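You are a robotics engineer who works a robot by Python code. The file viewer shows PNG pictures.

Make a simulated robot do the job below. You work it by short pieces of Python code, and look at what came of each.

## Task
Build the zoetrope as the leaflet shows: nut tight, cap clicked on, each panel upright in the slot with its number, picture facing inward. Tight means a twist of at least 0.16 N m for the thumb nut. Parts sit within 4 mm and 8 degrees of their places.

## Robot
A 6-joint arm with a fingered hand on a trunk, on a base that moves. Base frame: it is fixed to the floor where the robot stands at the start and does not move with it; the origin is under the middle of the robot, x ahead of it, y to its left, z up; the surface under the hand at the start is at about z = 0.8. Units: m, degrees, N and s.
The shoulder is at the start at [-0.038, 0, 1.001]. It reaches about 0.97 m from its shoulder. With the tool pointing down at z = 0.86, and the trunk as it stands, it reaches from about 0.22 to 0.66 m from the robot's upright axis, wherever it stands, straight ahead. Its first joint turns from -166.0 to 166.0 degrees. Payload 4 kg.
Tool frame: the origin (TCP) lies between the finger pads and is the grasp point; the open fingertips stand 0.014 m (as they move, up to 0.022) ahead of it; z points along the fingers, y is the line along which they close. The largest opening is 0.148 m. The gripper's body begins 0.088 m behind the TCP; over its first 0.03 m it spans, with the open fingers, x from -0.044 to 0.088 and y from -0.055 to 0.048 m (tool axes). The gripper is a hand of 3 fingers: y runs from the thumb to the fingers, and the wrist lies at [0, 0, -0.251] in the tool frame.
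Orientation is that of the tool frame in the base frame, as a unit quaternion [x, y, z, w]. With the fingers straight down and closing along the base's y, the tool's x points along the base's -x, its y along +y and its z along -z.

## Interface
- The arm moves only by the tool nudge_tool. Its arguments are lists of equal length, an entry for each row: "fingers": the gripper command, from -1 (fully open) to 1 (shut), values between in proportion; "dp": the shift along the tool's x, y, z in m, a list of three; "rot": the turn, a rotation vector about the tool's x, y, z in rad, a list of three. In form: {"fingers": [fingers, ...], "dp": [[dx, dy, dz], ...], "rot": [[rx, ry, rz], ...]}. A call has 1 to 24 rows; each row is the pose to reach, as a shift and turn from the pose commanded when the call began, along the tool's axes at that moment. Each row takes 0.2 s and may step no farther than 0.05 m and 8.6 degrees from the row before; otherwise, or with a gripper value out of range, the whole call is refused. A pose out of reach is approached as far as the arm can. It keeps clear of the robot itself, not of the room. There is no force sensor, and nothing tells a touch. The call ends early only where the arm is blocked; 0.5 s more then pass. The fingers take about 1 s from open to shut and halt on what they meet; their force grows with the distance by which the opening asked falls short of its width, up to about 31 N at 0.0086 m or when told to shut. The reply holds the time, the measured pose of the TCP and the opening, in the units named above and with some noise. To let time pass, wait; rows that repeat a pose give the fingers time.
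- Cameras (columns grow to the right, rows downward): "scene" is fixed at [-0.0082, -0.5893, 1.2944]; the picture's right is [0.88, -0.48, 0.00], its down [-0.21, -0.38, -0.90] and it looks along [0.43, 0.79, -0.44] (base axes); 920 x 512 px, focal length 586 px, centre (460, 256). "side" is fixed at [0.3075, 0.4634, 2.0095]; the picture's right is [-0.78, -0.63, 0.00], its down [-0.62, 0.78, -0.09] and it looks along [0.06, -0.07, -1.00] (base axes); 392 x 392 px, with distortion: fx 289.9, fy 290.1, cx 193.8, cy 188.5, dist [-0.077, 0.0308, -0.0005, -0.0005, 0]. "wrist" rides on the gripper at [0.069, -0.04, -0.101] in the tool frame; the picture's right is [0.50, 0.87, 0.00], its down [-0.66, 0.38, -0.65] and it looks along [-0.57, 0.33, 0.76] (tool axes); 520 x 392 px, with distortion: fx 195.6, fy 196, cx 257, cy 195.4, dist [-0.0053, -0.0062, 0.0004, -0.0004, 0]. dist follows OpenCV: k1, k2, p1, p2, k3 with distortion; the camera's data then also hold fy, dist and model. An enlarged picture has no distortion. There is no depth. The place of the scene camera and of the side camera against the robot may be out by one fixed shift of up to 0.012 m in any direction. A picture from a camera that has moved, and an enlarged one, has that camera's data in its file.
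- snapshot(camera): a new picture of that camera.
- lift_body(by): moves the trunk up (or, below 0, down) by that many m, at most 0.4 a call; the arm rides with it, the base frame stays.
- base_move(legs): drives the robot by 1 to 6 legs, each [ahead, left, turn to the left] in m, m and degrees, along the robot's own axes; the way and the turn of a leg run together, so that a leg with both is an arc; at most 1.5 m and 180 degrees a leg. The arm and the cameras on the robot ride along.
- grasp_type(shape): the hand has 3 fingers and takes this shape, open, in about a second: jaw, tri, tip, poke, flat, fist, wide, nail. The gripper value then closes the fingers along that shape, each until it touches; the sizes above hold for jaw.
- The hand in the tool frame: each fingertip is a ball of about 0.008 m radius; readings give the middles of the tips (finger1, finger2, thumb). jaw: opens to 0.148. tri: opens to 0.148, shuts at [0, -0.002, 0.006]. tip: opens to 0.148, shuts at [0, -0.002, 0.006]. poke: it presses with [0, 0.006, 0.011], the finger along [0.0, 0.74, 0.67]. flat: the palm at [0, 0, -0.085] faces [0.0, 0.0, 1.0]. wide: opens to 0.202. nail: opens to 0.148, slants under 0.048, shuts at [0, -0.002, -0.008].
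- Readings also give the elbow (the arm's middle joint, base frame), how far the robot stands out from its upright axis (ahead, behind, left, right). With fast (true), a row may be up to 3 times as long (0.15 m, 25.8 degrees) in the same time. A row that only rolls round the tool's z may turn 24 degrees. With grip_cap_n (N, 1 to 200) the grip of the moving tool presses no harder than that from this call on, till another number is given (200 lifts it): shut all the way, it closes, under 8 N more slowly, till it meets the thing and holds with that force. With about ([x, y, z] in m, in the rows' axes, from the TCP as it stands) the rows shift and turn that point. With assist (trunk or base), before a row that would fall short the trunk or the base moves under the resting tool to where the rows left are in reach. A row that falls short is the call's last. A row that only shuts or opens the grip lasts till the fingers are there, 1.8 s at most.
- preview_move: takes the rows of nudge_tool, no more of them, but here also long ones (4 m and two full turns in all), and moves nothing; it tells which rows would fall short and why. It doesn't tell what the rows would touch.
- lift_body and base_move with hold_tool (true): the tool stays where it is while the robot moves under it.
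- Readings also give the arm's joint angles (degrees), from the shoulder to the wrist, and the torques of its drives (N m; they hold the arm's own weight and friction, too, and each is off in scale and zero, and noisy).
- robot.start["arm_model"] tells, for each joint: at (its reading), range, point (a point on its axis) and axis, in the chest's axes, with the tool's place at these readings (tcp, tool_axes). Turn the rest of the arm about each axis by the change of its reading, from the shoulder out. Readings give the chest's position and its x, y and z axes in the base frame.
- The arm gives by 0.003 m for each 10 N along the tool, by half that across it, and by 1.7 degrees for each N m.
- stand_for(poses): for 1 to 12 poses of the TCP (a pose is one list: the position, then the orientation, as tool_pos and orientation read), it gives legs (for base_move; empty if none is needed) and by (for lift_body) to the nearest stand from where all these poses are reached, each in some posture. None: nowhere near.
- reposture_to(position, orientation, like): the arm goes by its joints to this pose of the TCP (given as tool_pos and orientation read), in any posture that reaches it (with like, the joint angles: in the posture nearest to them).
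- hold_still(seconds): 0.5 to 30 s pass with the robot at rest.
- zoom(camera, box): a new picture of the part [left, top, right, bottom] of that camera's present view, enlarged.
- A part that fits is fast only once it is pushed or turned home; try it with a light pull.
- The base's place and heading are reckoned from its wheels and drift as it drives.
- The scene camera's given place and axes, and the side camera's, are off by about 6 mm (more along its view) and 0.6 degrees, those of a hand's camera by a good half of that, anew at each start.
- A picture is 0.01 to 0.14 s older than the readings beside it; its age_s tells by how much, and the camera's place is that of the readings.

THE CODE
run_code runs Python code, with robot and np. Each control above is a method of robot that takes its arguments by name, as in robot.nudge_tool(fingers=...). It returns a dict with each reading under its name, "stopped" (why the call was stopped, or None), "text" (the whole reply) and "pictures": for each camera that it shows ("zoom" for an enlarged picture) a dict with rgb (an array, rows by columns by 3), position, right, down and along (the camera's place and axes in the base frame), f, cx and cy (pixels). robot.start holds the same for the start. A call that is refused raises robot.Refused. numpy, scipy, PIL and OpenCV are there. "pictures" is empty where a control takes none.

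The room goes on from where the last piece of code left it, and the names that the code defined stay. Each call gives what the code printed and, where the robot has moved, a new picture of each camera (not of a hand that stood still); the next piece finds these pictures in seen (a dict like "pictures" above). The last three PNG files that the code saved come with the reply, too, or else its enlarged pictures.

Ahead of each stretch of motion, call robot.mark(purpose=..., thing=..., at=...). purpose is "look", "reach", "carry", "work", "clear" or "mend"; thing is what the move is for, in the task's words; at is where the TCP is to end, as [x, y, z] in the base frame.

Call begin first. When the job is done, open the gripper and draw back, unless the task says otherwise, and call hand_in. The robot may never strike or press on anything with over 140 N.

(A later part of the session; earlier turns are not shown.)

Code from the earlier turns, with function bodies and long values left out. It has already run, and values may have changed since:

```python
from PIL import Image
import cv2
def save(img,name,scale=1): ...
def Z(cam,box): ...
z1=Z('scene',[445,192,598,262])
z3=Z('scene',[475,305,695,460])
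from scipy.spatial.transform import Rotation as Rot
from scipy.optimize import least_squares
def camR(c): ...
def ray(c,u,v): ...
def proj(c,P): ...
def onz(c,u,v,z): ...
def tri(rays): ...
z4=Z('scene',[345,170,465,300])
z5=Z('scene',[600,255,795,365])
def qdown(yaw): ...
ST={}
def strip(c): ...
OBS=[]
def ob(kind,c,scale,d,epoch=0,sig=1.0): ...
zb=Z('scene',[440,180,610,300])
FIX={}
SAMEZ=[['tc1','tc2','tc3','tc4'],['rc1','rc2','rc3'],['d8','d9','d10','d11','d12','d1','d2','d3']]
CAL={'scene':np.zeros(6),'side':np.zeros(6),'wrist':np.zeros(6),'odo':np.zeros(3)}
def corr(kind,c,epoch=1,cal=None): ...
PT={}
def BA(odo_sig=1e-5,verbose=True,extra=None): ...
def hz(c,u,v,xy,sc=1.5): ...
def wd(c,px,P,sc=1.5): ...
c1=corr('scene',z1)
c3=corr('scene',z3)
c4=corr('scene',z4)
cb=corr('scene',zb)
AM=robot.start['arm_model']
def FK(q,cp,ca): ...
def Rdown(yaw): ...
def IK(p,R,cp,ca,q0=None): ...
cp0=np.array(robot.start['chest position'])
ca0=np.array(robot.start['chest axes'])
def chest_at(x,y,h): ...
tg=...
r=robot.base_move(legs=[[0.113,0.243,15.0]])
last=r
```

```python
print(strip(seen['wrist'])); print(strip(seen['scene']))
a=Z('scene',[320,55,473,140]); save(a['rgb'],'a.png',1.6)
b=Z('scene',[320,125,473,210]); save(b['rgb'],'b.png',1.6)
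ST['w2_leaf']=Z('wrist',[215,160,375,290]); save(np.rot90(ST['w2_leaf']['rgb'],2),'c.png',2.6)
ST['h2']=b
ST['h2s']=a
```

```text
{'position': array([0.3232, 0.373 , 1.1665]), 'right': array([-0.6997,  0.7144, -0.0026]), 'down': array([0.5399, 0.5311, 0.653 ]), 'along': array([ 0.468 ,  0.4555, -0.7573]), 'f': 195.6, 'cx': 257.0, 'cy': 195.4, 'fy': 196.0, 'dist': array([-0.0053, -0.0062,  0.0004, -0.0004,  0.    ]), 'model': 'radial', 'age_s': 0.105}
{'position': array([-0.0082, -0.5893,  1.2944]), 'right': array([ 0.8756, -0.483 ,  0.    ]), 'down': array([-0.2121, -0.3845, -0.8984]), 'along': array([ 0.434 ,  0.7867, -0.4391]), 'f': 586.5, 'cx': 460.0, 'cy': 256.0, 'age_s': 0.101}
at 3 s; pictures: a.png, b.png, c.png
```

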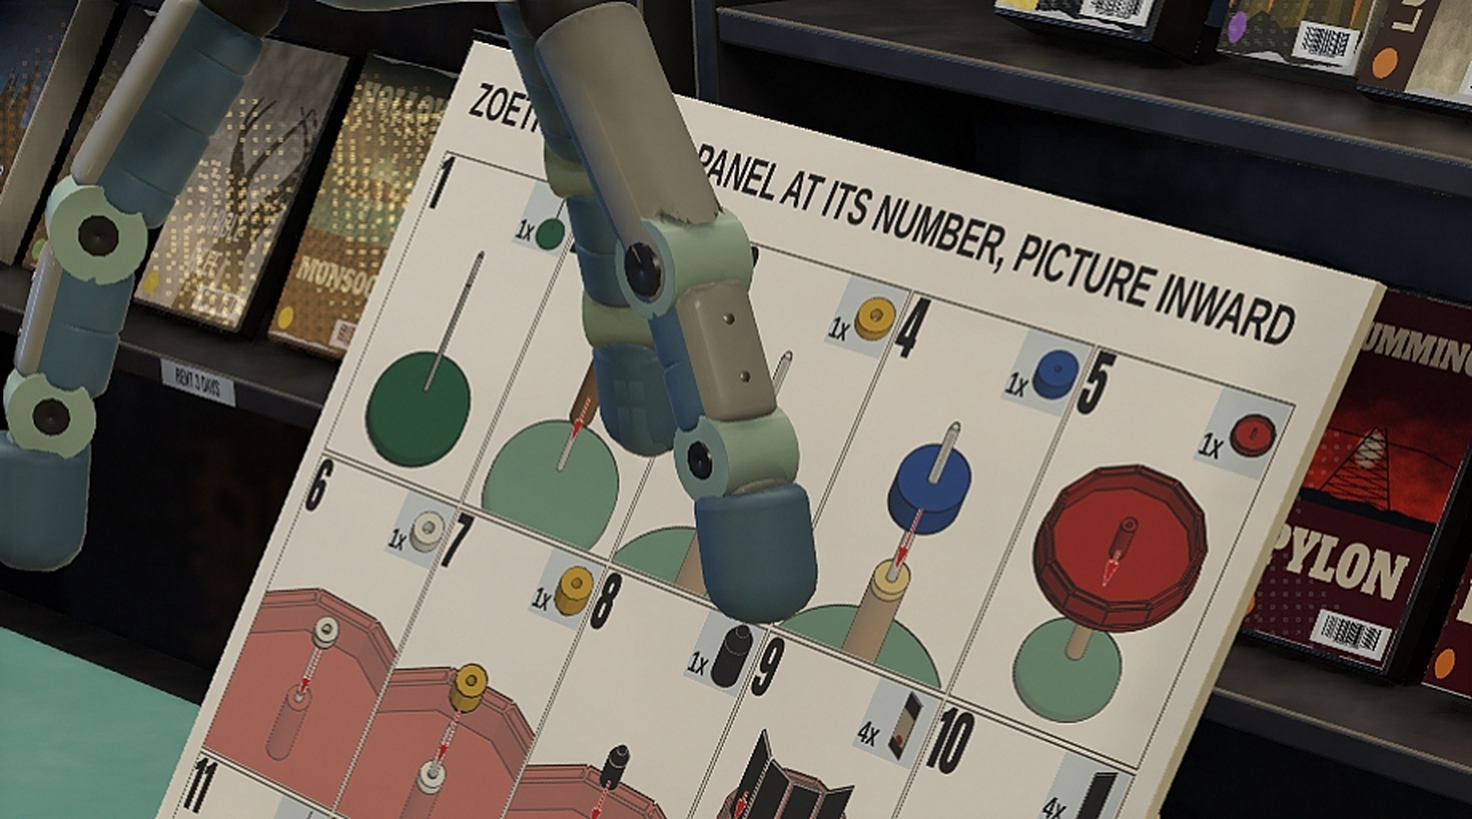

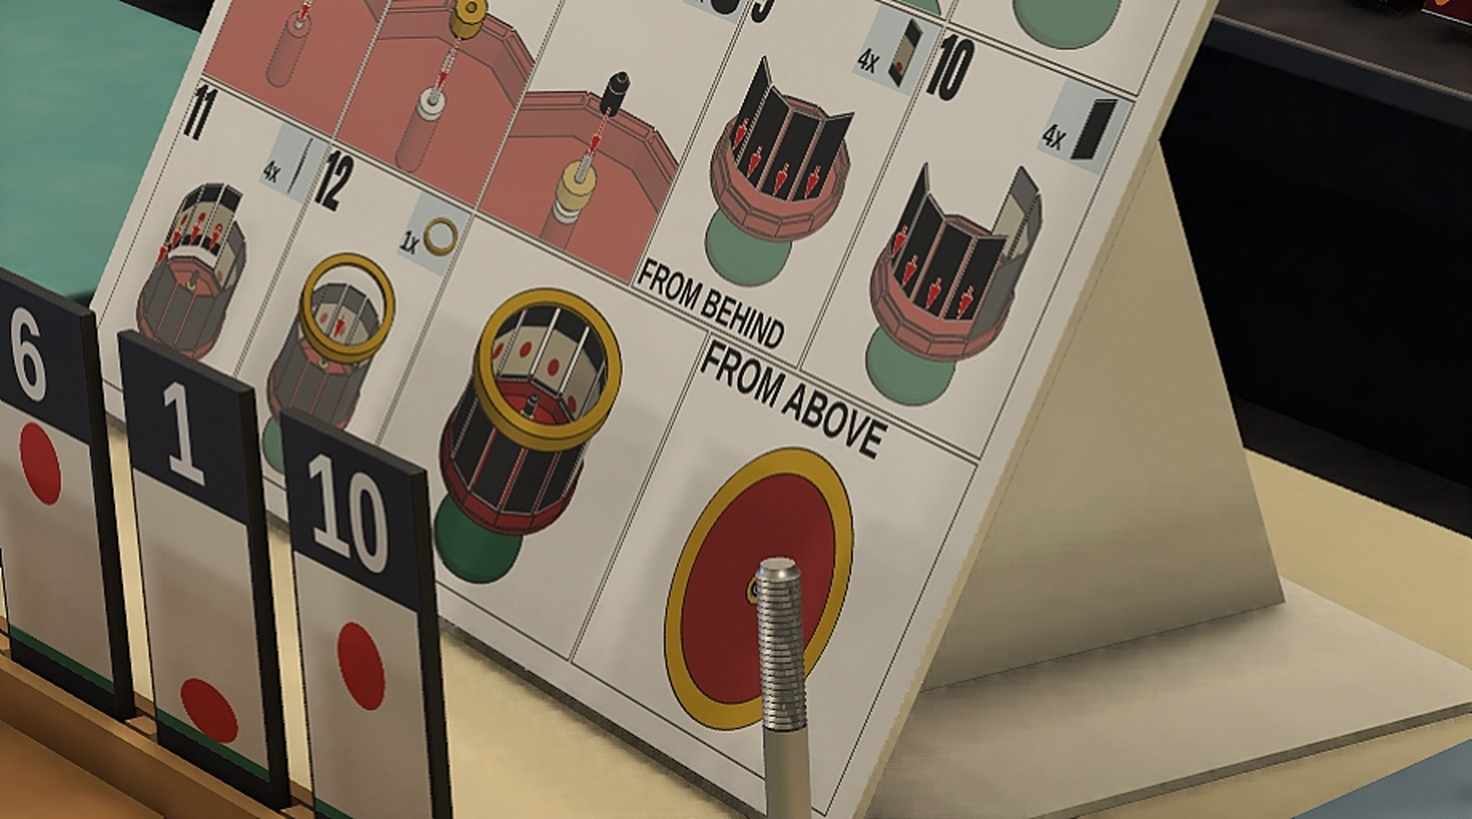

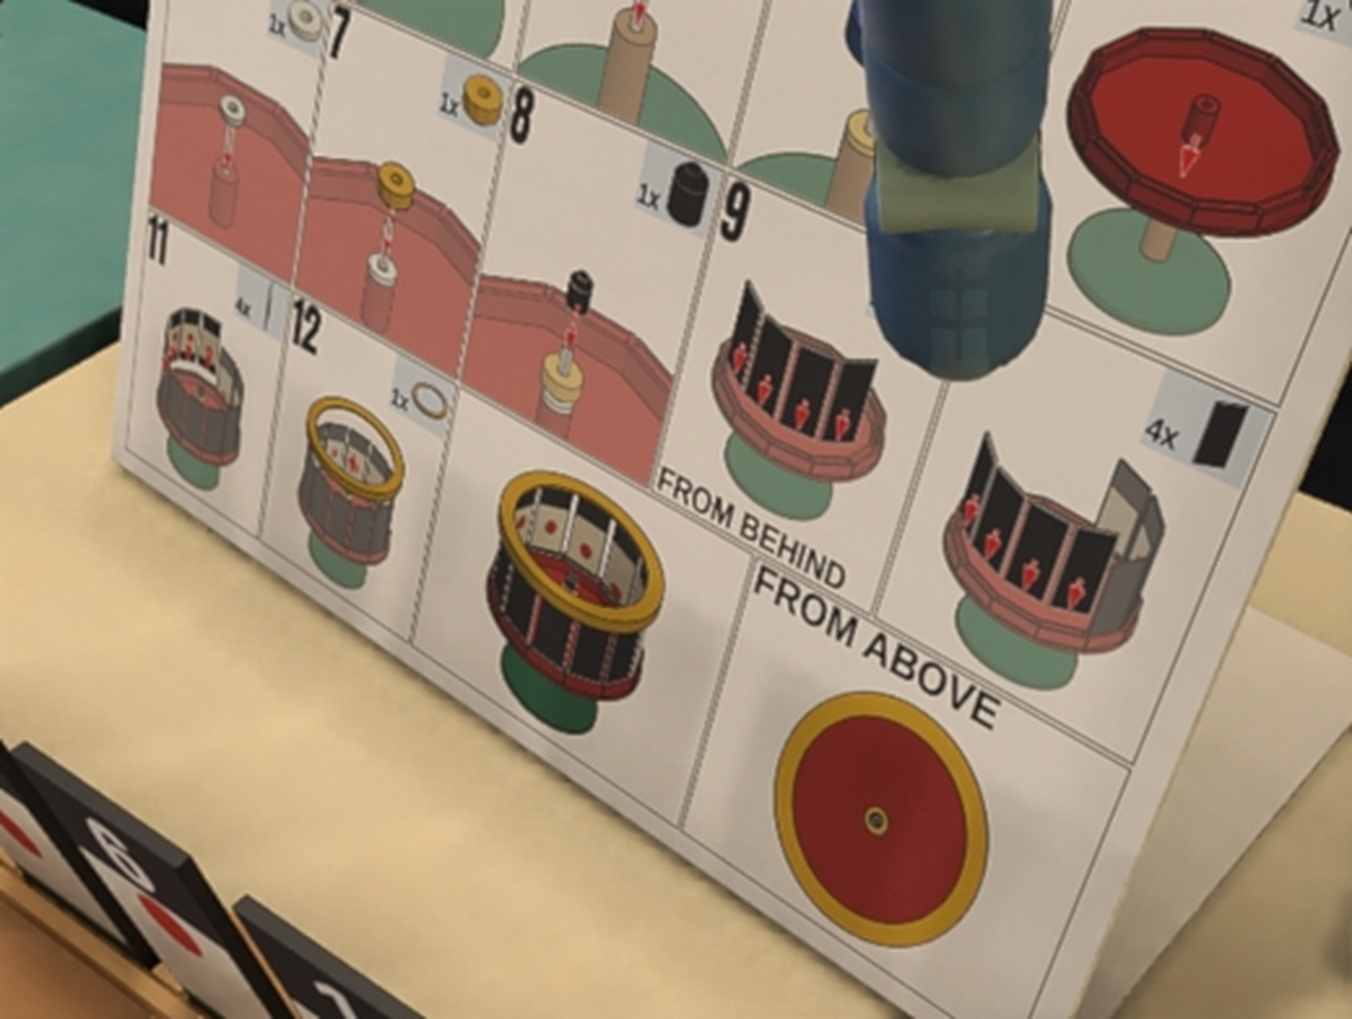

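```python
ST['w2_tray']=Z('wrist',[100,120,215,207]); save(ST['w2_tray']['rgb'],'a.png',2.4)
ST['w2_rack']=Z('wrist',[255,90,390,195]); save(ST['w2_rack']['rgb'],'b.png',2.4)
ST['w2_rack2']=Z('wrist',[305,0,440,100]); save(ST['w2_rack2']['rgb'],'c.png',2.4)
```

```text
at 3 s; pictures: a.png, b.png, c.png
```

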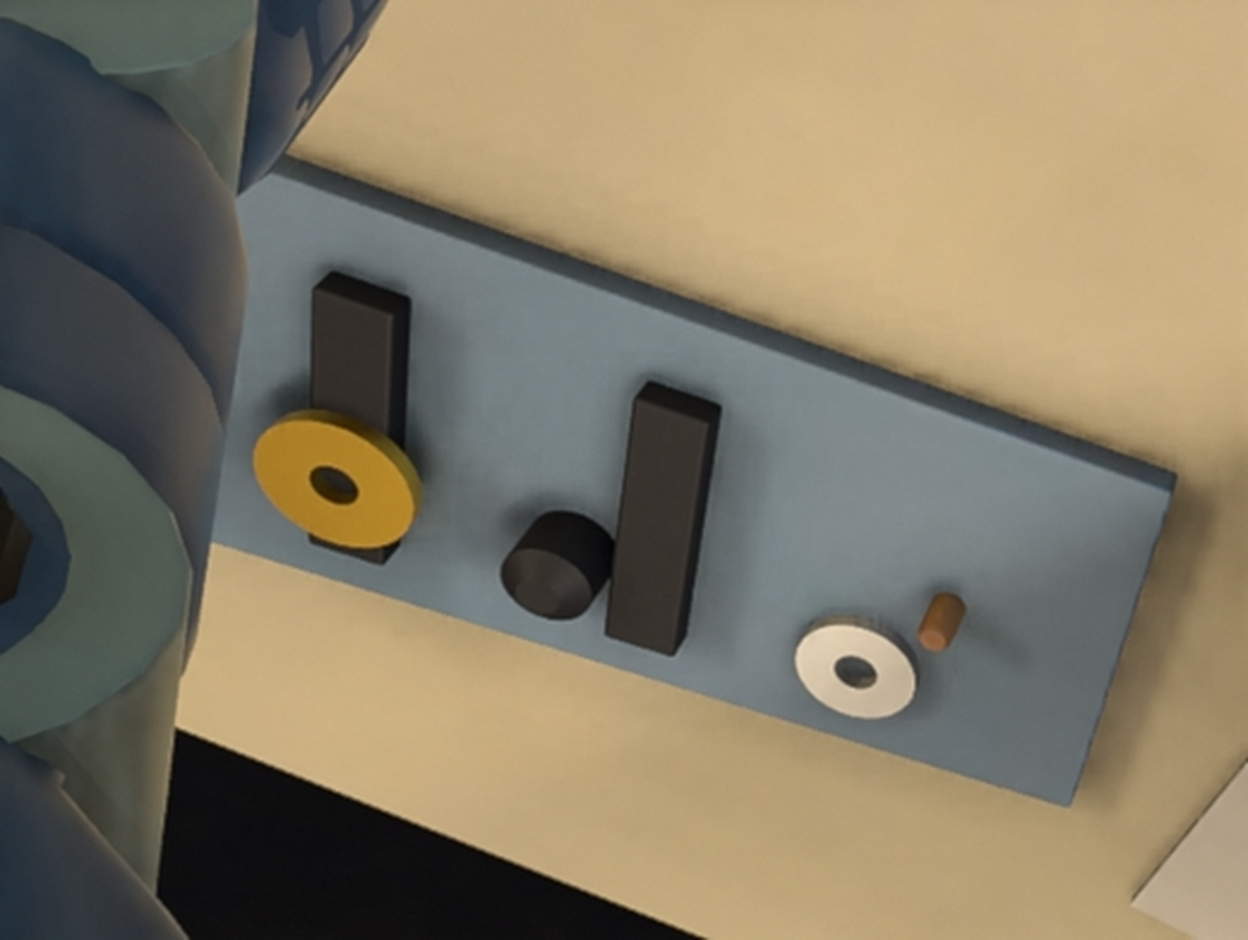

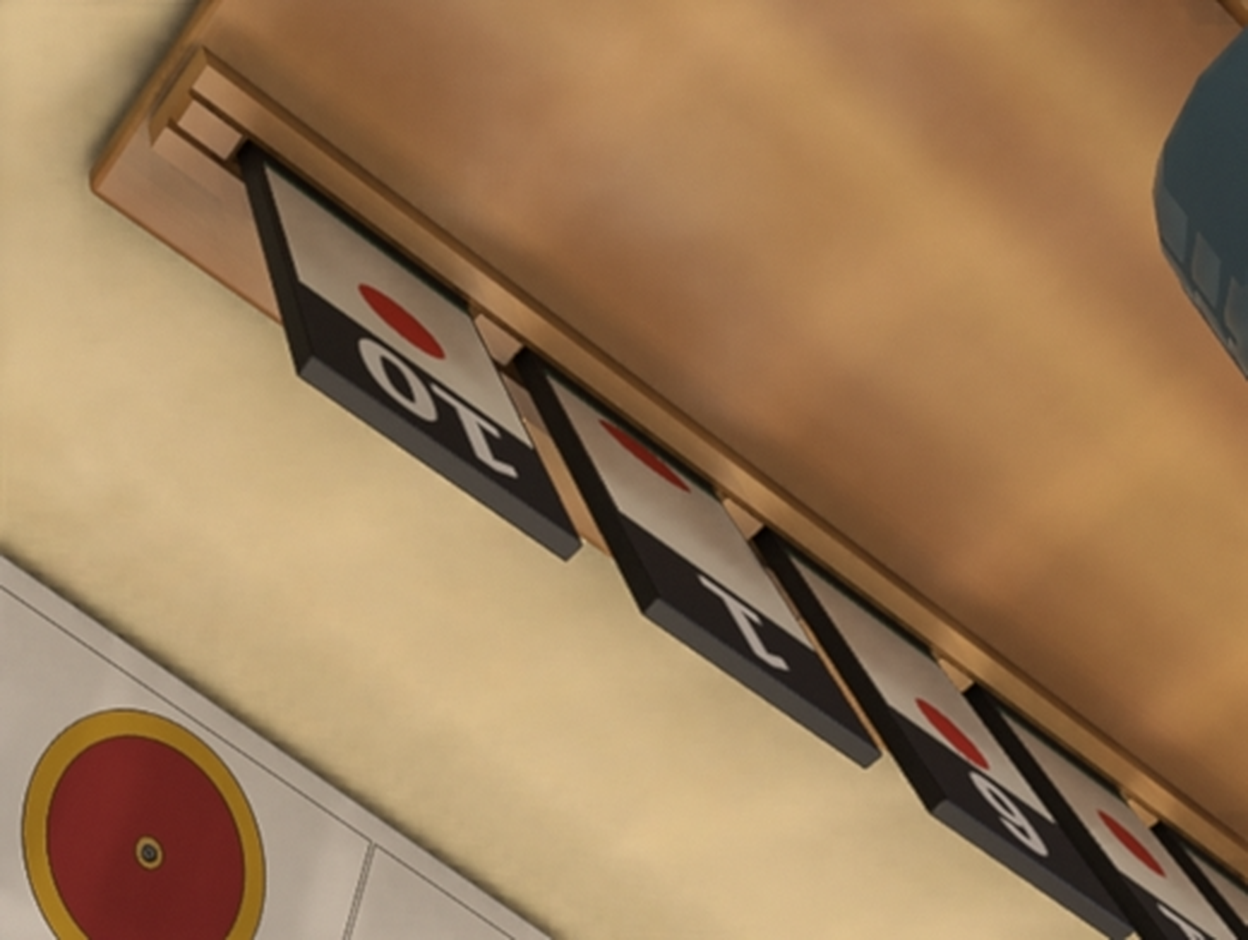

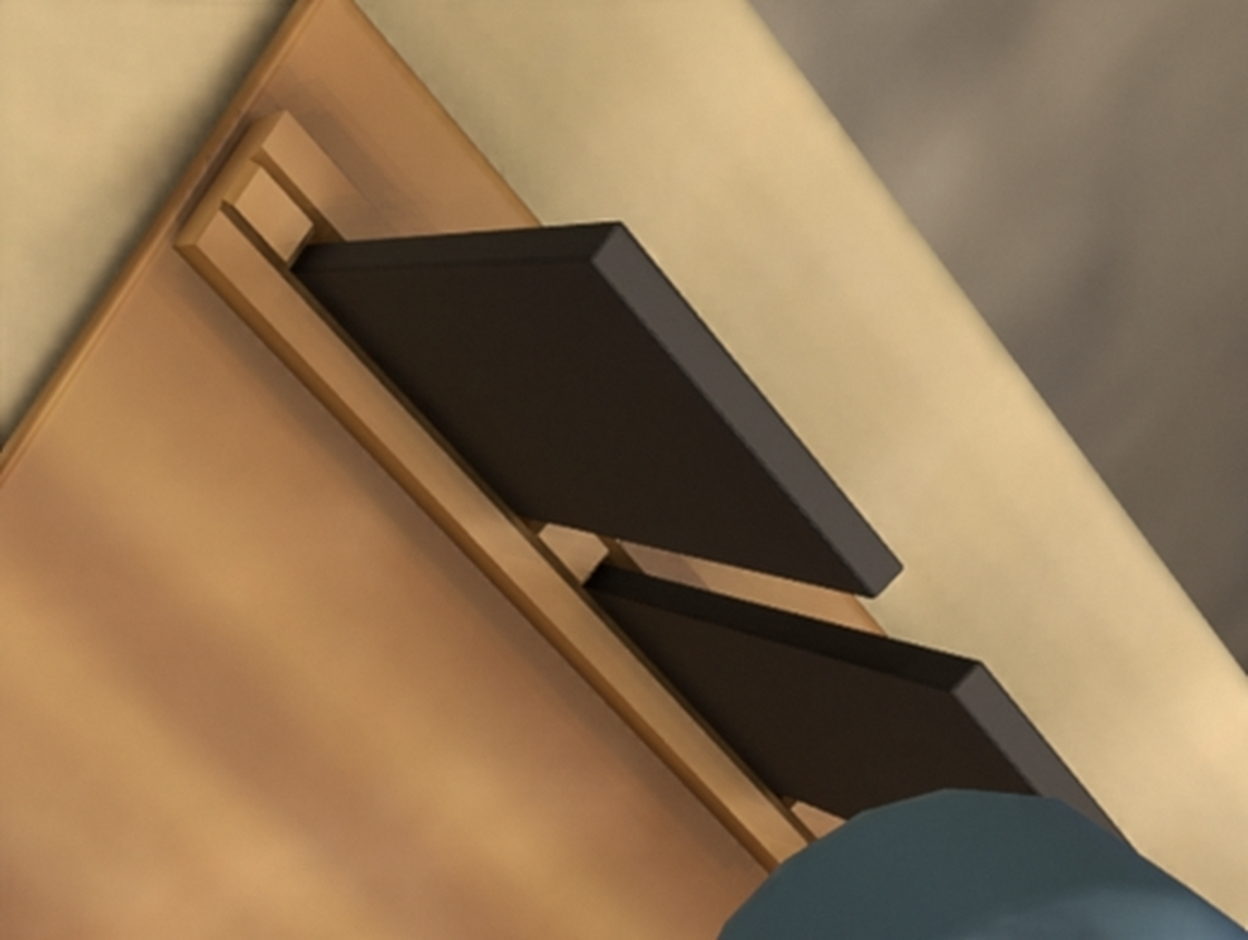

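```python
ob('wrist',ST['w2_tray'],2.4,{'bw':(334,485),'ww':(855,672),'cap':(550,586),'pin':(934,638),'tc3':(1172,491),'tc4':(1068,806)},epoch=1)
ob('wrist',ST['w2_rack'],2.4,{'rc2':(98,190),'p10a':(313,355),'p10b':(297,374),'p10c':(582,544),'p1a':(659,597),'p1b':(644,612),'p1c':(881,755),'p6a':(946,799),'p6b':(931,812)},epoch=1)
ob('wrist',ST['w2_rack2'],2.4,{'p5a':(621,222),'p5b':(591,259),'p5c':(904,568),'p9a':(978,661),'p9b':(950,692)},epoch=1)
ob('scene',ST['rackB'],1.5,{'p10c':(954,62),'p10a':(1062,114),'p10b':(1076,110),'p5c':(493,168),'p5a':(595,229),'p5b':(610,225)})
ob('scene',ST['rackA'],1.5,{'p1c':(1058,222),'p1a':(1172,276),'p1b':(1186,272),'p6a':(1022,205),'p6b':(1036,202),'p9a':(662,394),'p9b':(676,390)})
SAMEZ.append(['p10a','p10b','p10c','p1a','p1b','p1c','p6a','p6b','p5a','p5b','p5c','p9a','p9b'])
def tool_from(r): 
    return FK(r['joint angles'],r['chest position'],r['chest axes'])
p,R=tool_from(last); print(p,last['tool_pos'])
p=np.array([0.3795,0.4291,1.0647]); R=Rot.from_quat(last['orientation']).as_matrix()
FIX['f1_1']=(p+R@[0.071,0.041,0.006],0.0015,1); FIX['th_1']=(p+R@[0,-0.082,0.006],0.0015,1)
ob('scene',ST['h2s'],1.6,{'f1_1':(34,520),'th_1':(760,570)},sig=4,epoch=1)
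BA(odo_sig=0.015)
```

```text
[0.3801 0.429  1.0651] [0.3791, 0.4291, 1.0647]
cost 25.717322148059154 267
scene [ 0.0076  0.0052  0.007   0.0176 -0.0057 -0.0022] [0.0053 0.0074 0.0024 0.0015 0.0041 0.0023]
side [ 0.0018 -0.0045  0.0029 -0.0045 -0.002   0.0007] [0.0046 0.0052 0.0073 0.0035 0.0038 0.0045]
wrist [-0.0022 -0.0015  0.0066 -0.0037  0.003   0.0006] [0.002  0.0019 0.0027 0.0019 0.0032 0.0035]
odo [ 0.0013 -0.0001 -0.0096] [0.0019 0.0028 0.0023]
blue [0.5506 0.1001 0.8142] [0.0027 0.0036 0.0028]
bw [0.6564 0.3352 0.8217] [0.0031 0.0036 0.0027]
cap [0.6481 0.3741 0.8272] [0.003  0.0037 0.0027]
d1 [ 0.5514 -0.1364  0.824 ] [0.0035 0.0046 0.0027]
d10 [ 0.4477 -0.0162  0.824 ] [0.0026 0.0039 0.0027]
d11 [ 0.5026 -0.0351  0.8239] [0.0029 0.0041 0.0027]
d12 [ 0.5406 -0.08    0.824 ] [0.0033 0.0044 0.0027]
d2 [ 0.5317 -0.1917  0.824 ] [0.0035 0.0049 0.0027]
d3 [ 0.4876 -0.2288  0.8239] [0.0034 0.005  0.0027]
d8 [ 0.3477 -0.0656  0.824 ] [0.0026 0.0041 0.0027]
d9 [ 0.3911 -0.0275  0.8239] [0.0025 0.0039 0.0027]
f1_0 [0.2609 0.1373 1.0596] [0.0021 0.0029 0.0011]
f1_1 [0.3003 0.4512 1.059 ] [0.0012 0.0015 0.0011]
hub [ 0.4392 -0.1282  0.8393] [0.0029 0.0044 0.0026]
nut [0.6938 0.2165 0.8237] [0.0034 0.0037 0.0028]
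p10a [0.3692 0.4677 0.9209] [0.0015 0.0036 0.0021]
p10b [0.3728 0.4682 0.9209] [0.0015 0.0036 0.0021]
p10c [0.3598 0.519  0.9208] [0.0015 0.0038 0.0021]
p1a [0.3566 0.5353 0.9209] [0.0015 0.0039 0.0021]
p1b [0.36   0.5359 0.9209] [0.0015 0.0039 0.0021]
p1c [0.347  0.5868 0.9208] [0.0016 0.0042 0.0021]
p5a [0.2477 0.4449 0.9209] [0.0014 0.0035 0.0021]
p5b [0.2512 0.4454 0.9209] [0.0014 0.0035 0.0021]
p5c [0.2381 0.4967 0.9209] [0.0015 0.0037 0.0021]
p6a [0.3437 0.603  0.9209] [0.0016 0.0042 0.0021]
p6b [0.3471 0.6036 0.9209] [0.0016 0.0042 0.0021]
p9a [0.2352 0.5125 0.9208] [0.0015 0.0038 0.0021]
p9b [0.2386 0.5135 0.9208] [0.0015 0.0038 0.0021]
pin [0.6091 0.4345 0.8217] [0.0028 0.0037 0.0028]
rc1 [0.2298 0.4236 0.8108] [0.0017 0.0037 0.0028]
rc2 [0.3974 0.4558 0.8108] [0.0016 0.0036 0.0028]
rc3 [0.1492 0.8492 0.8108] [0.0028 0.006  0.0028]
spacer [0.6742 0.2781 0.8592] [0.0032 0.0036 0.0025]
spbot [0.3641 0.2696 0.83  ] [0.0016 0.0032 0.0027]
sptop [0.3641 0.2697 0.9655] [0.0016 0.0032 0.0019]
tc1 [0.7419 0.2042 0.8093] [0.0038 0.0038 0.0028]
tc2 [0.6598 0.1735 0.8093] [0.0033 0.0036 0.0028]
tc3 [0.5558 0.4508 0.8093] [0.0024 0.0037 0.0028]
tc4 [0.6387 0.4815 0.8092] [0.003  0.0039 0.0028]
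th_0 [0.3325 0.0129 1.0592] [0.0021 0.003  0.0011]
th_1 [0.4009 0.3494 1.0593] [0.0013 0.0014 0.0011]
ww [0.6343 0.4288 0.8137] [0.0029 0.0037 0.0028]
[('scene', 'd8', 0, array([-2.7,  1. ])), ('scene', 'f1_0', 0, array([3. , 0.4])), ('wrist', 'cap', 1, array([-2.8,  3.2]))]
at 3 s; pictures: none, as the robot has not moved
```

```python
from scipy.spatial.transform import Slerp
from scipy.interpolate import CubicSpline
S={'p':np.array([0.3798,0.429,1.0648]),'R':Rdown(14.48),'g':-1.0,'yaw':14.48,'last':last}
LOG=[]
def gw(w): return float(np.clip(1-2*w/0.148,-1,1))
def rows_send(poses,gs,**kw):
    out=None
    for i in range(0,len(poses),24):
        ch=poses[i:i+24]; p0,R0=S['p'],S['R']
        dp=[(R0.T@(p-p0)).tolist() for p,R in ch]; ro=[Rot.from_matrix(R0.T@R).as_rotvec().tolist() for p,R in ch]
        out=robot.nudge_tool(fingers=[float(g) for g in gs[i:i+24]],dp=dp,rot=ro,**kw)
        S['p'],S['R']=ch[-1][0].copy(),ch[-1][1].copy(); S['g']=gs[i:i+24][-1]; S['last']=out
        LOG.append((S['p'].copy(),S['R'].copy(),{k:v for k,v in out.items() if k!='pictures'},{k:strip(v) for k,v in out['pictures'].items()}))
        if out['stopped']: print('STOPPED',out['stopped']); break
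    return out
def yaw_of(R): 
    return np.degrees(np.arctan2(-R[1,0],-R[0,0]))
def rep(o=None):
    o=o or S['last']; Rm=Rot.from_quat(o['orientation']).as_matrix()
    print('t',o['t'],'cmd',S['p'],'err mm',((np.array(o['tool_pos'])-S['p'])*1000).round(1),'rot err',np.degrees(Rot.from_matrix(Rm@S['R'].T).as_rotvec()).round(2),'w',o['width'],o['stopped'])
    print('  q',o['joint angles'],'tau',o['joint torques'],'chest',o['chest position'],'tips',o['fingertips'])
def plan(way,yaw=None,g=None,step=0.04,rstep=7.5,blend=0.03,gspan=(0,1),yspan=(0,1),tilt=None,minrows=2):
    # way: list of points; corners are rounded; yaw is unwrapped (deg)
    P=[S['p'].copy()]+[np.array(w,float) for w in way]
    pts=[P[0]]
    for i in range(1,len(P)-1):
        a,b,c=P[i-1],P[i],P[i+1]; la,lc=np.linalg.norm(b-a),np.linalg.norm(c-b); bl=blend[i-1] if np.ndim(blend) else blend
        if la<1e-9 or lc<1e-9: continue
        s=b+(a-b)/la*min(bl,la*(1 if i==1 else .5)); e=b+(c-b)/lc*min(bl,lc*(1 if i==len(P)-2 else .5))
        pts+=[(1-t)**2*s+2*t*(1-t)*b+t*t*e for t in np.linspace(0,1,12)]
    pts.append(P[-1]); pts=np.array(pts); L=np.r_[0,np.cumsum(np.linalg.norm(np.diff(pts,axis=0),axis=1)+1e-12)]
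    y0=S['yaw']; y1=y0 if yaw is None else yaw; g0=S['g']; g1=g0 if g is None else g
    T0=S['R']@Rdown(y0).T; T1=T0 if tilt is None else Rot.from_rotvec(np.radians(tilt)).as_matrix()
    sl=Slerp([0,1],Rot.from_matrix([T0,T1]))
    u=np.linspace(0,1,400); sp=lambda u,a:np.clip((u-a[0])/(a[1]-a[0]),0,1)
    cost=np.r_[0,np.cumsum(np.maximum(np.maximum(np.diff(u)*L[-1]/step,np.abs(np.diff(sp(u,yspan)))*abs(y1-y0)/rstep),1e-9))]
    n=max(minrows,int(np.ceil(cost[-1]+(1.0 if cost[-1]>1.5 else 0))))
    w=np.ones(n)
    if n>=3: w[0]=w[-1]=0.5
    if n>=6: w[-1]=0.35; w[-2]=0.75; w[0]=0.6
    while (w/w.sum()*cost[-1]).max()>1.1: w=np.insert(w,len(w)//2,1)
    us=np.interp(np.cumsum(w)/w.sum()*cost[-1],cost,u); poses=[];gs=[]
    for x in us:
        p=np.array([np.interp(x*L[-1],L,pts[:,k]) for k in range(3)]); f=float(sp(x,yspan))
        poses.append((p,sl(f).as_matrix()@Rdown(y0+(y1-y0)*f))); gs.append(g0+(g1-g0)*float(sp(x,gspan)))
    return poses,gs,y1
def go(way,yaw=None,g=None,send={},quiet=False,**kw):
    poses,gs,y1=plan(way,yaw,g,**kw); o=rows_send(poses,gs,**send); S['yaw']=y1
    if not quiet: rep(o)
    return o
def grip(g,n=1,**kw):
    o=rows_send([(S['p'].copy(),S['R'].copy())]*n,[g]*n,**kw); rep(o); return o
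robot.mark(purpose='reach',thing='spacer',at=[0.674,0.278,0.86])
o=go([[0.60,0.30,1.02],[0.674,0.278,0.905]],yaw=-80,g=gw(0.055),blend=0.08)
ST['w3']=Z('wrist',[150,70,370,235]); save(ST['w3']['rgb'],'a.png',2.4)
ST['s3']=Z('scene',[470,160,623,245]); save(ST['s3']['rgb'],'b.png',1.5)
```

```text
t 6.4 cmd [0.674 0.278 0.905] err mm [1.6 0.9 1. ] rot err [ 0.01 -0.16 -0.18] w 0.0532 None
  q [11.9, 33.8, 0.0, 65.1, 2.5, 70.0, -7.9] tau [0.86, -22.92, -0.1, -6.9, -0.02, -0.06, -0.05] chest [0.0186, 0.2343, 1.0058] tips [[0.0303, 0.0178, 0.0058], [-0.03, 0.0168, 0.0062], [0.0005, -0.0361, 0.0051]]
at 6 s; pictures: scene, wrist, side, a.png, b.png
```

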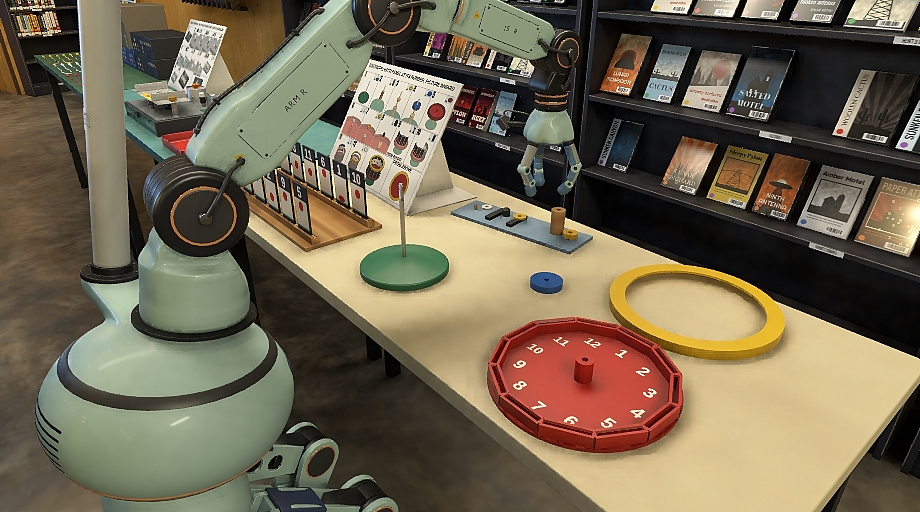

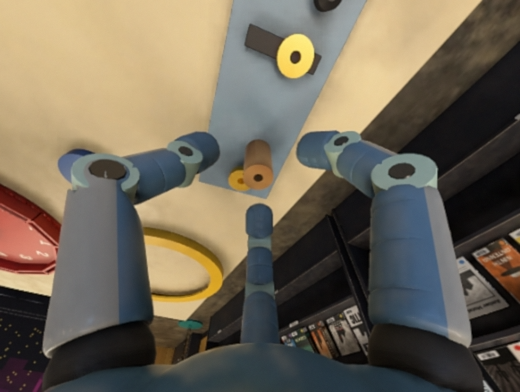

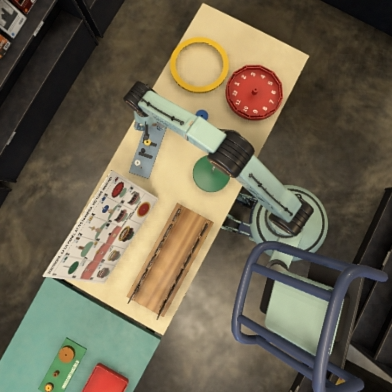

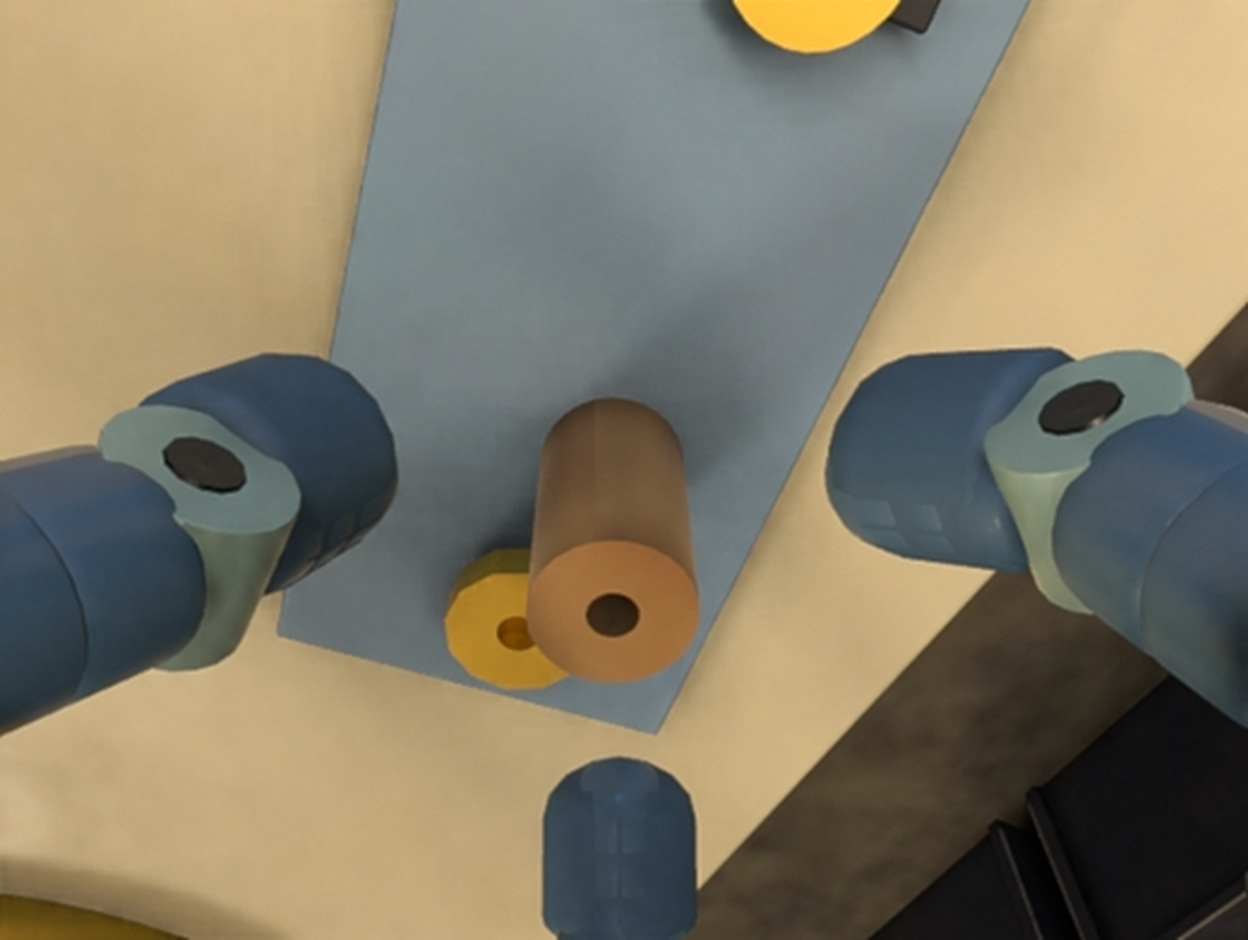

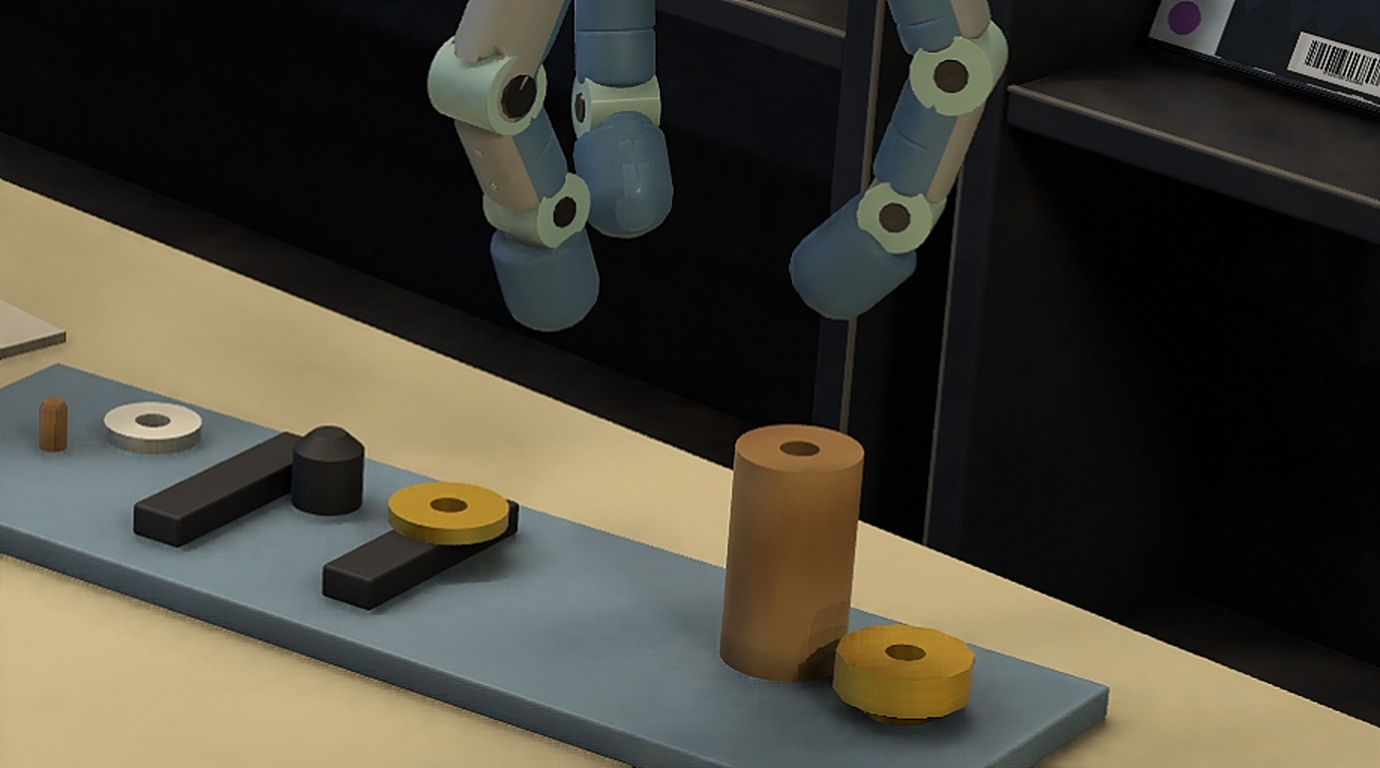

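```python
ST['w3b']=Z('wrist',[235,0,355,90]); save(ST['w3b']['rgb'],'a.png',2.4)
ob('wrist',ST['w3'],2.4,{'spacer2':(612,614),'nut':(515,633),'tc2':(278,635),'tc1':(657,733)},epoch=1)
ob('scene',ST['s3'],1.5,{'spacer2':(799,448),'nut':(904,652),'bw':(448,505),'ww':(153,420),'tc1':(1108,688)},epoch=1)
SAMEZ.append(['spacer','spacer2'])
BA(odo_sig=0.015,verbose=False)
print(CAL); print({k:PT[k] for k in ['spacer','spacer2','nut','bw','ww','sptop','tc1']})
print(strip(seen['wrist'])); print(tool_from(S['last']))
s=Z('side',[115,105,190,180]); save(s['rgb'],'b.png',2.6)
```

```text
{'scene': array([ 0.0094,  0.0002,  0.0078,  0.0177, -0.0036,  0.0001]), 'side': array([ 0.0019, -0.001 ,  0.0088, -0.005 , -0.0004,  0.0042]), 'wrist': array([-0.001 ,  0.0008,  0.0094, -0.0029,  0.0014,  0.0029]), 'odo': array([ 0.0012, -0.0026, -0.0089])}
{'spacer': array([0.6793, 0.2819, 0.8565]), 'spacer2': array([0.6946, 0.2555, 0.8566]), 'nut': array([0.6992, 0.2198, 0.8207]), 'bw': array([0.6612, 0.3394, 0.8186]), 'ww': array([0.6387, 0.4337, 0.8104]), 'sptop': array([0.3668, 0.2723, 0.9634]), 'tc1': array([0.7483, 0.208 , 0.806 ])}
{'position': array([0.625 , 0.3396, 1.0073]), 'right': array([0.768 , 0.6404, 0.0007]), 'down': array([ 0.4844, -0.5816,  0.6536]), 'along': array([ 0.419 , -0.5015, -0.7568]), 'f': 195.6, 'cx': 257.0, 'cy': 195.4, 'fy': 196.0, 'dist': array([-0.0053, -0.0062,  0.0004, -0.0004,  0.    ]), 'model': 'radial', 'age_s': 0.103}
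(array([0.675 , 0.279 , 0.9054]), array([[-0.1714,  0.9852,  0.0009],
       [ 0.9852,  0.1714,  0.0007],
       [ 0.0005,  0.001 , -1.    ]]))
at 6 s; pictures: a.png, b.png
```

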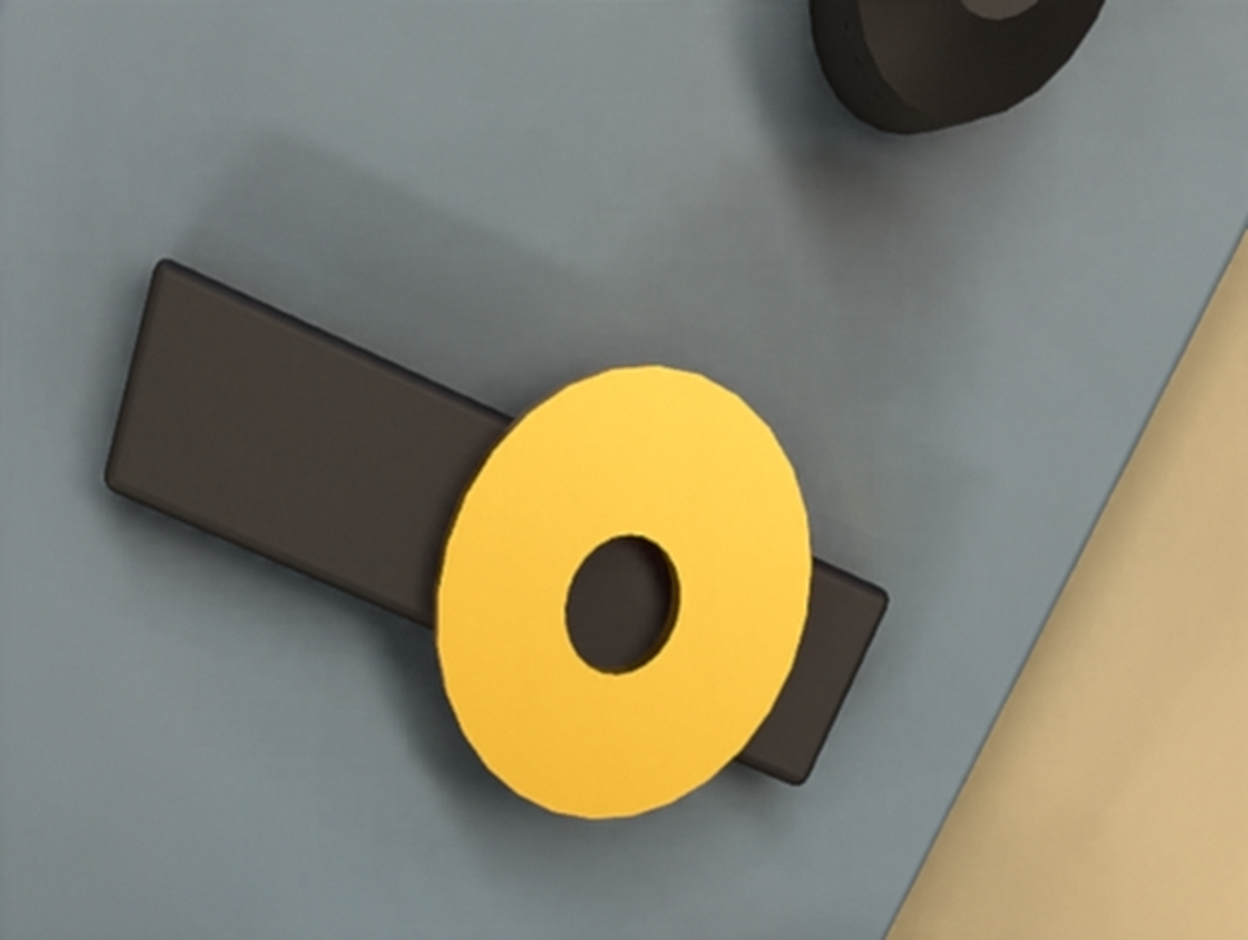

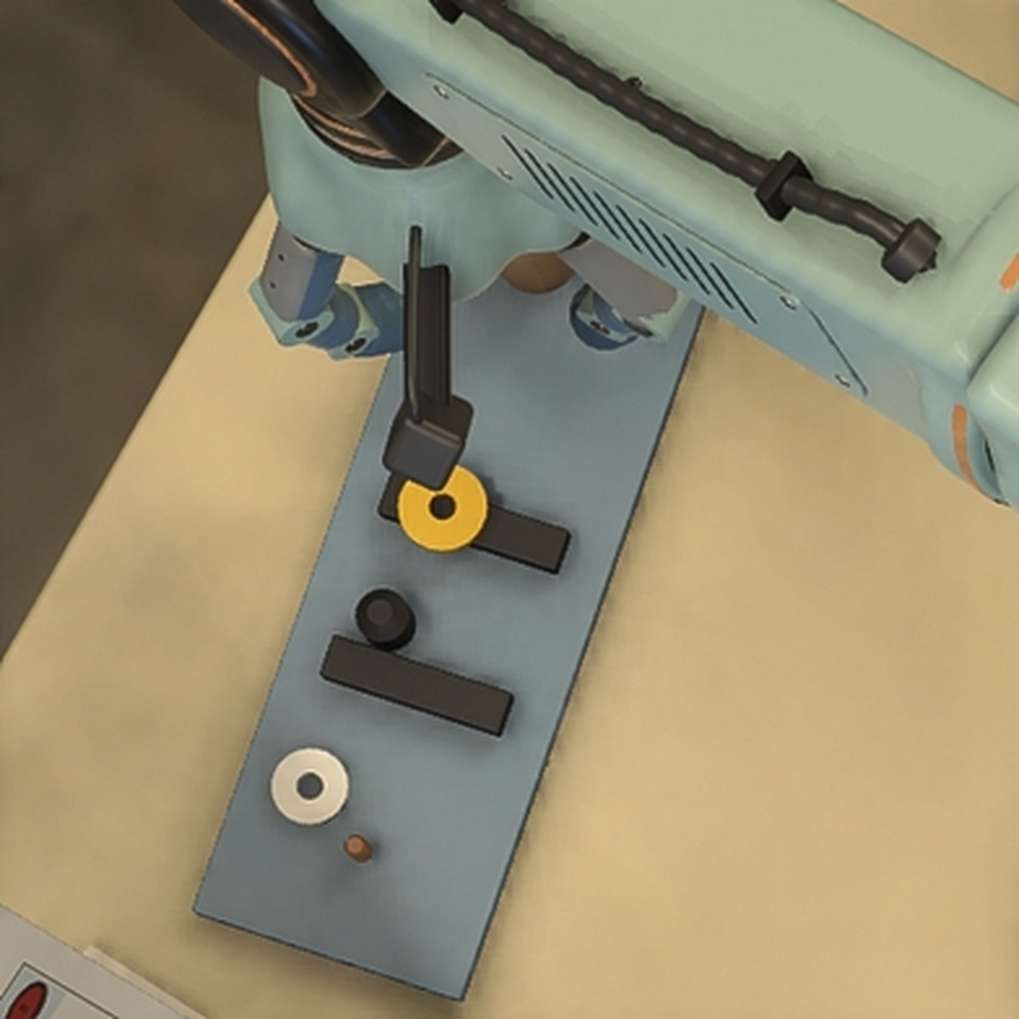

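```python
ob('wrist',ST['w3b'],2.4,{'bw':(622,604)},epoch=1)
p=np.array([0.675,0.279,0.9055]); R=Rdown(-80.15); tips=np.array([[0.0303,0.0175,0.006],[-0.0303,0.0175,0.006],[0,-0.035,0.006]])
for n,t in zip(['f1_3','f2_3','th_3'],tips): FIX[n]=(p+R@t,0.001,1)
ob('scene',ST['s3'],1.5,{'th_3':(549,286),'f2_3':(838,272),'f1_3':(626,193)},sig=3,epoch=1)
BA(odo_sig=0.015,verbose=False)
print(CAL); print({k:PT[k] for k in ['spacer2','nut','bw','ww','sptop','tc1','f1_3','f2_3','th_3']}); print([FIX[n][0] for n in ['f1_3','f2_3','th_3']])
def overlay(c,kind,Ps,name,scale=2.4,lines=[],raw=False):
    im=np.array(Image.fromarray(c['rgb']).resize((int(c['rgb'].shape[1]*scale),int(c['rgb'].shape[0]*scale)),Image.LANCZOS)); cc=c if raw else corr(kind,c)
    for P in Ps:
        u=(proj(cc,P)+.5)*scale-.5; cv2.drawMarker(im,tuple(int(round(x)) for x in u),(255,0,0),cv2.MARKER_CROSS,14,1)
    for Ln in lines:
        u=(proj(cc,np.array(Ln))+.5)*scale-.5; cv2.polylines(im,[np.round(u*16).astype(np.int32)],False,(0,255,0),1,cv2.LINE_AA,4)
    save(im,name)
def circ(c,r,R=np.eye(3),n=60):
    a=np.linspace(0,2*np.pi,n); return np.array(c)+(np.c_[r*np.cos(a),r*np.sin(a),0*a])@R.T
def ball(c,r,cam): return circ(c,r,Rot.align_vectors([np.array(c)-cam['position']],[[0,0,1]])[0].as_matrix())
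T=[FIX[n][0] for n in ['f1_3','f2_3','th_3']]
overlay(ST['w3'],'wrist',T,'a.png',lines=[ball(t,0.009,ST['w3']) for t in T]+[circ(PT['spacer2'],0.014),circ(PT['spacer2']-[0,0,0.05],0.014)])
overlay(ST['s3'],'scene',T,'b.png',1.5,lines=[ball(t,0.009,ST['s3']) for t in T]+[circ(PT['spacer2'],0.014),circ(PT['spacer2']-[0,0,0.05],0.014)])
```

```text
{'scene': array([ 0.0083, -0.0005,  0.0082,  0.0172, -0.0044, -0.0001]), 'side': array([ 0.0021, -0.0006,  0.0106, -0.005 , -0.0006,  0.0031]), 'wrist': array([-0.001 ,  0.0014,  0.009 , -0.0027,  0.0017,  0.0025]), 'odo': array([ 0.0007, -0.0027, -0.0092])}
{'spacer2': array([0.6949, 0.2551, 0.857 ]), 'nut': array([0.6995, 0.2194, 0.8212]), 'bw': array([0.6617, 0.3393, 0.819 ]), 'ww': array([0.6392, 0.4337, 0.8109]), 'sptop': array([0.3668, 0.2724, 0.9638]), 'tc1': array([0.7486, 0.2076, 0.8064]), 'f1_3': array([0.6868, 0.3121, 0.8995]), 'f2_3': array([0.6978, 0.2516, 0.8991]), 'th_3': array([0.6395, 0.2735, 0.8992])}
[array([0.6871, 0.3118, 0.8995]), array([0.6974, 0.2521, 0.8995]), array([0.6405, 0.273 , 0.8995])]
at 6 s; pictures: a.png, b.png
```

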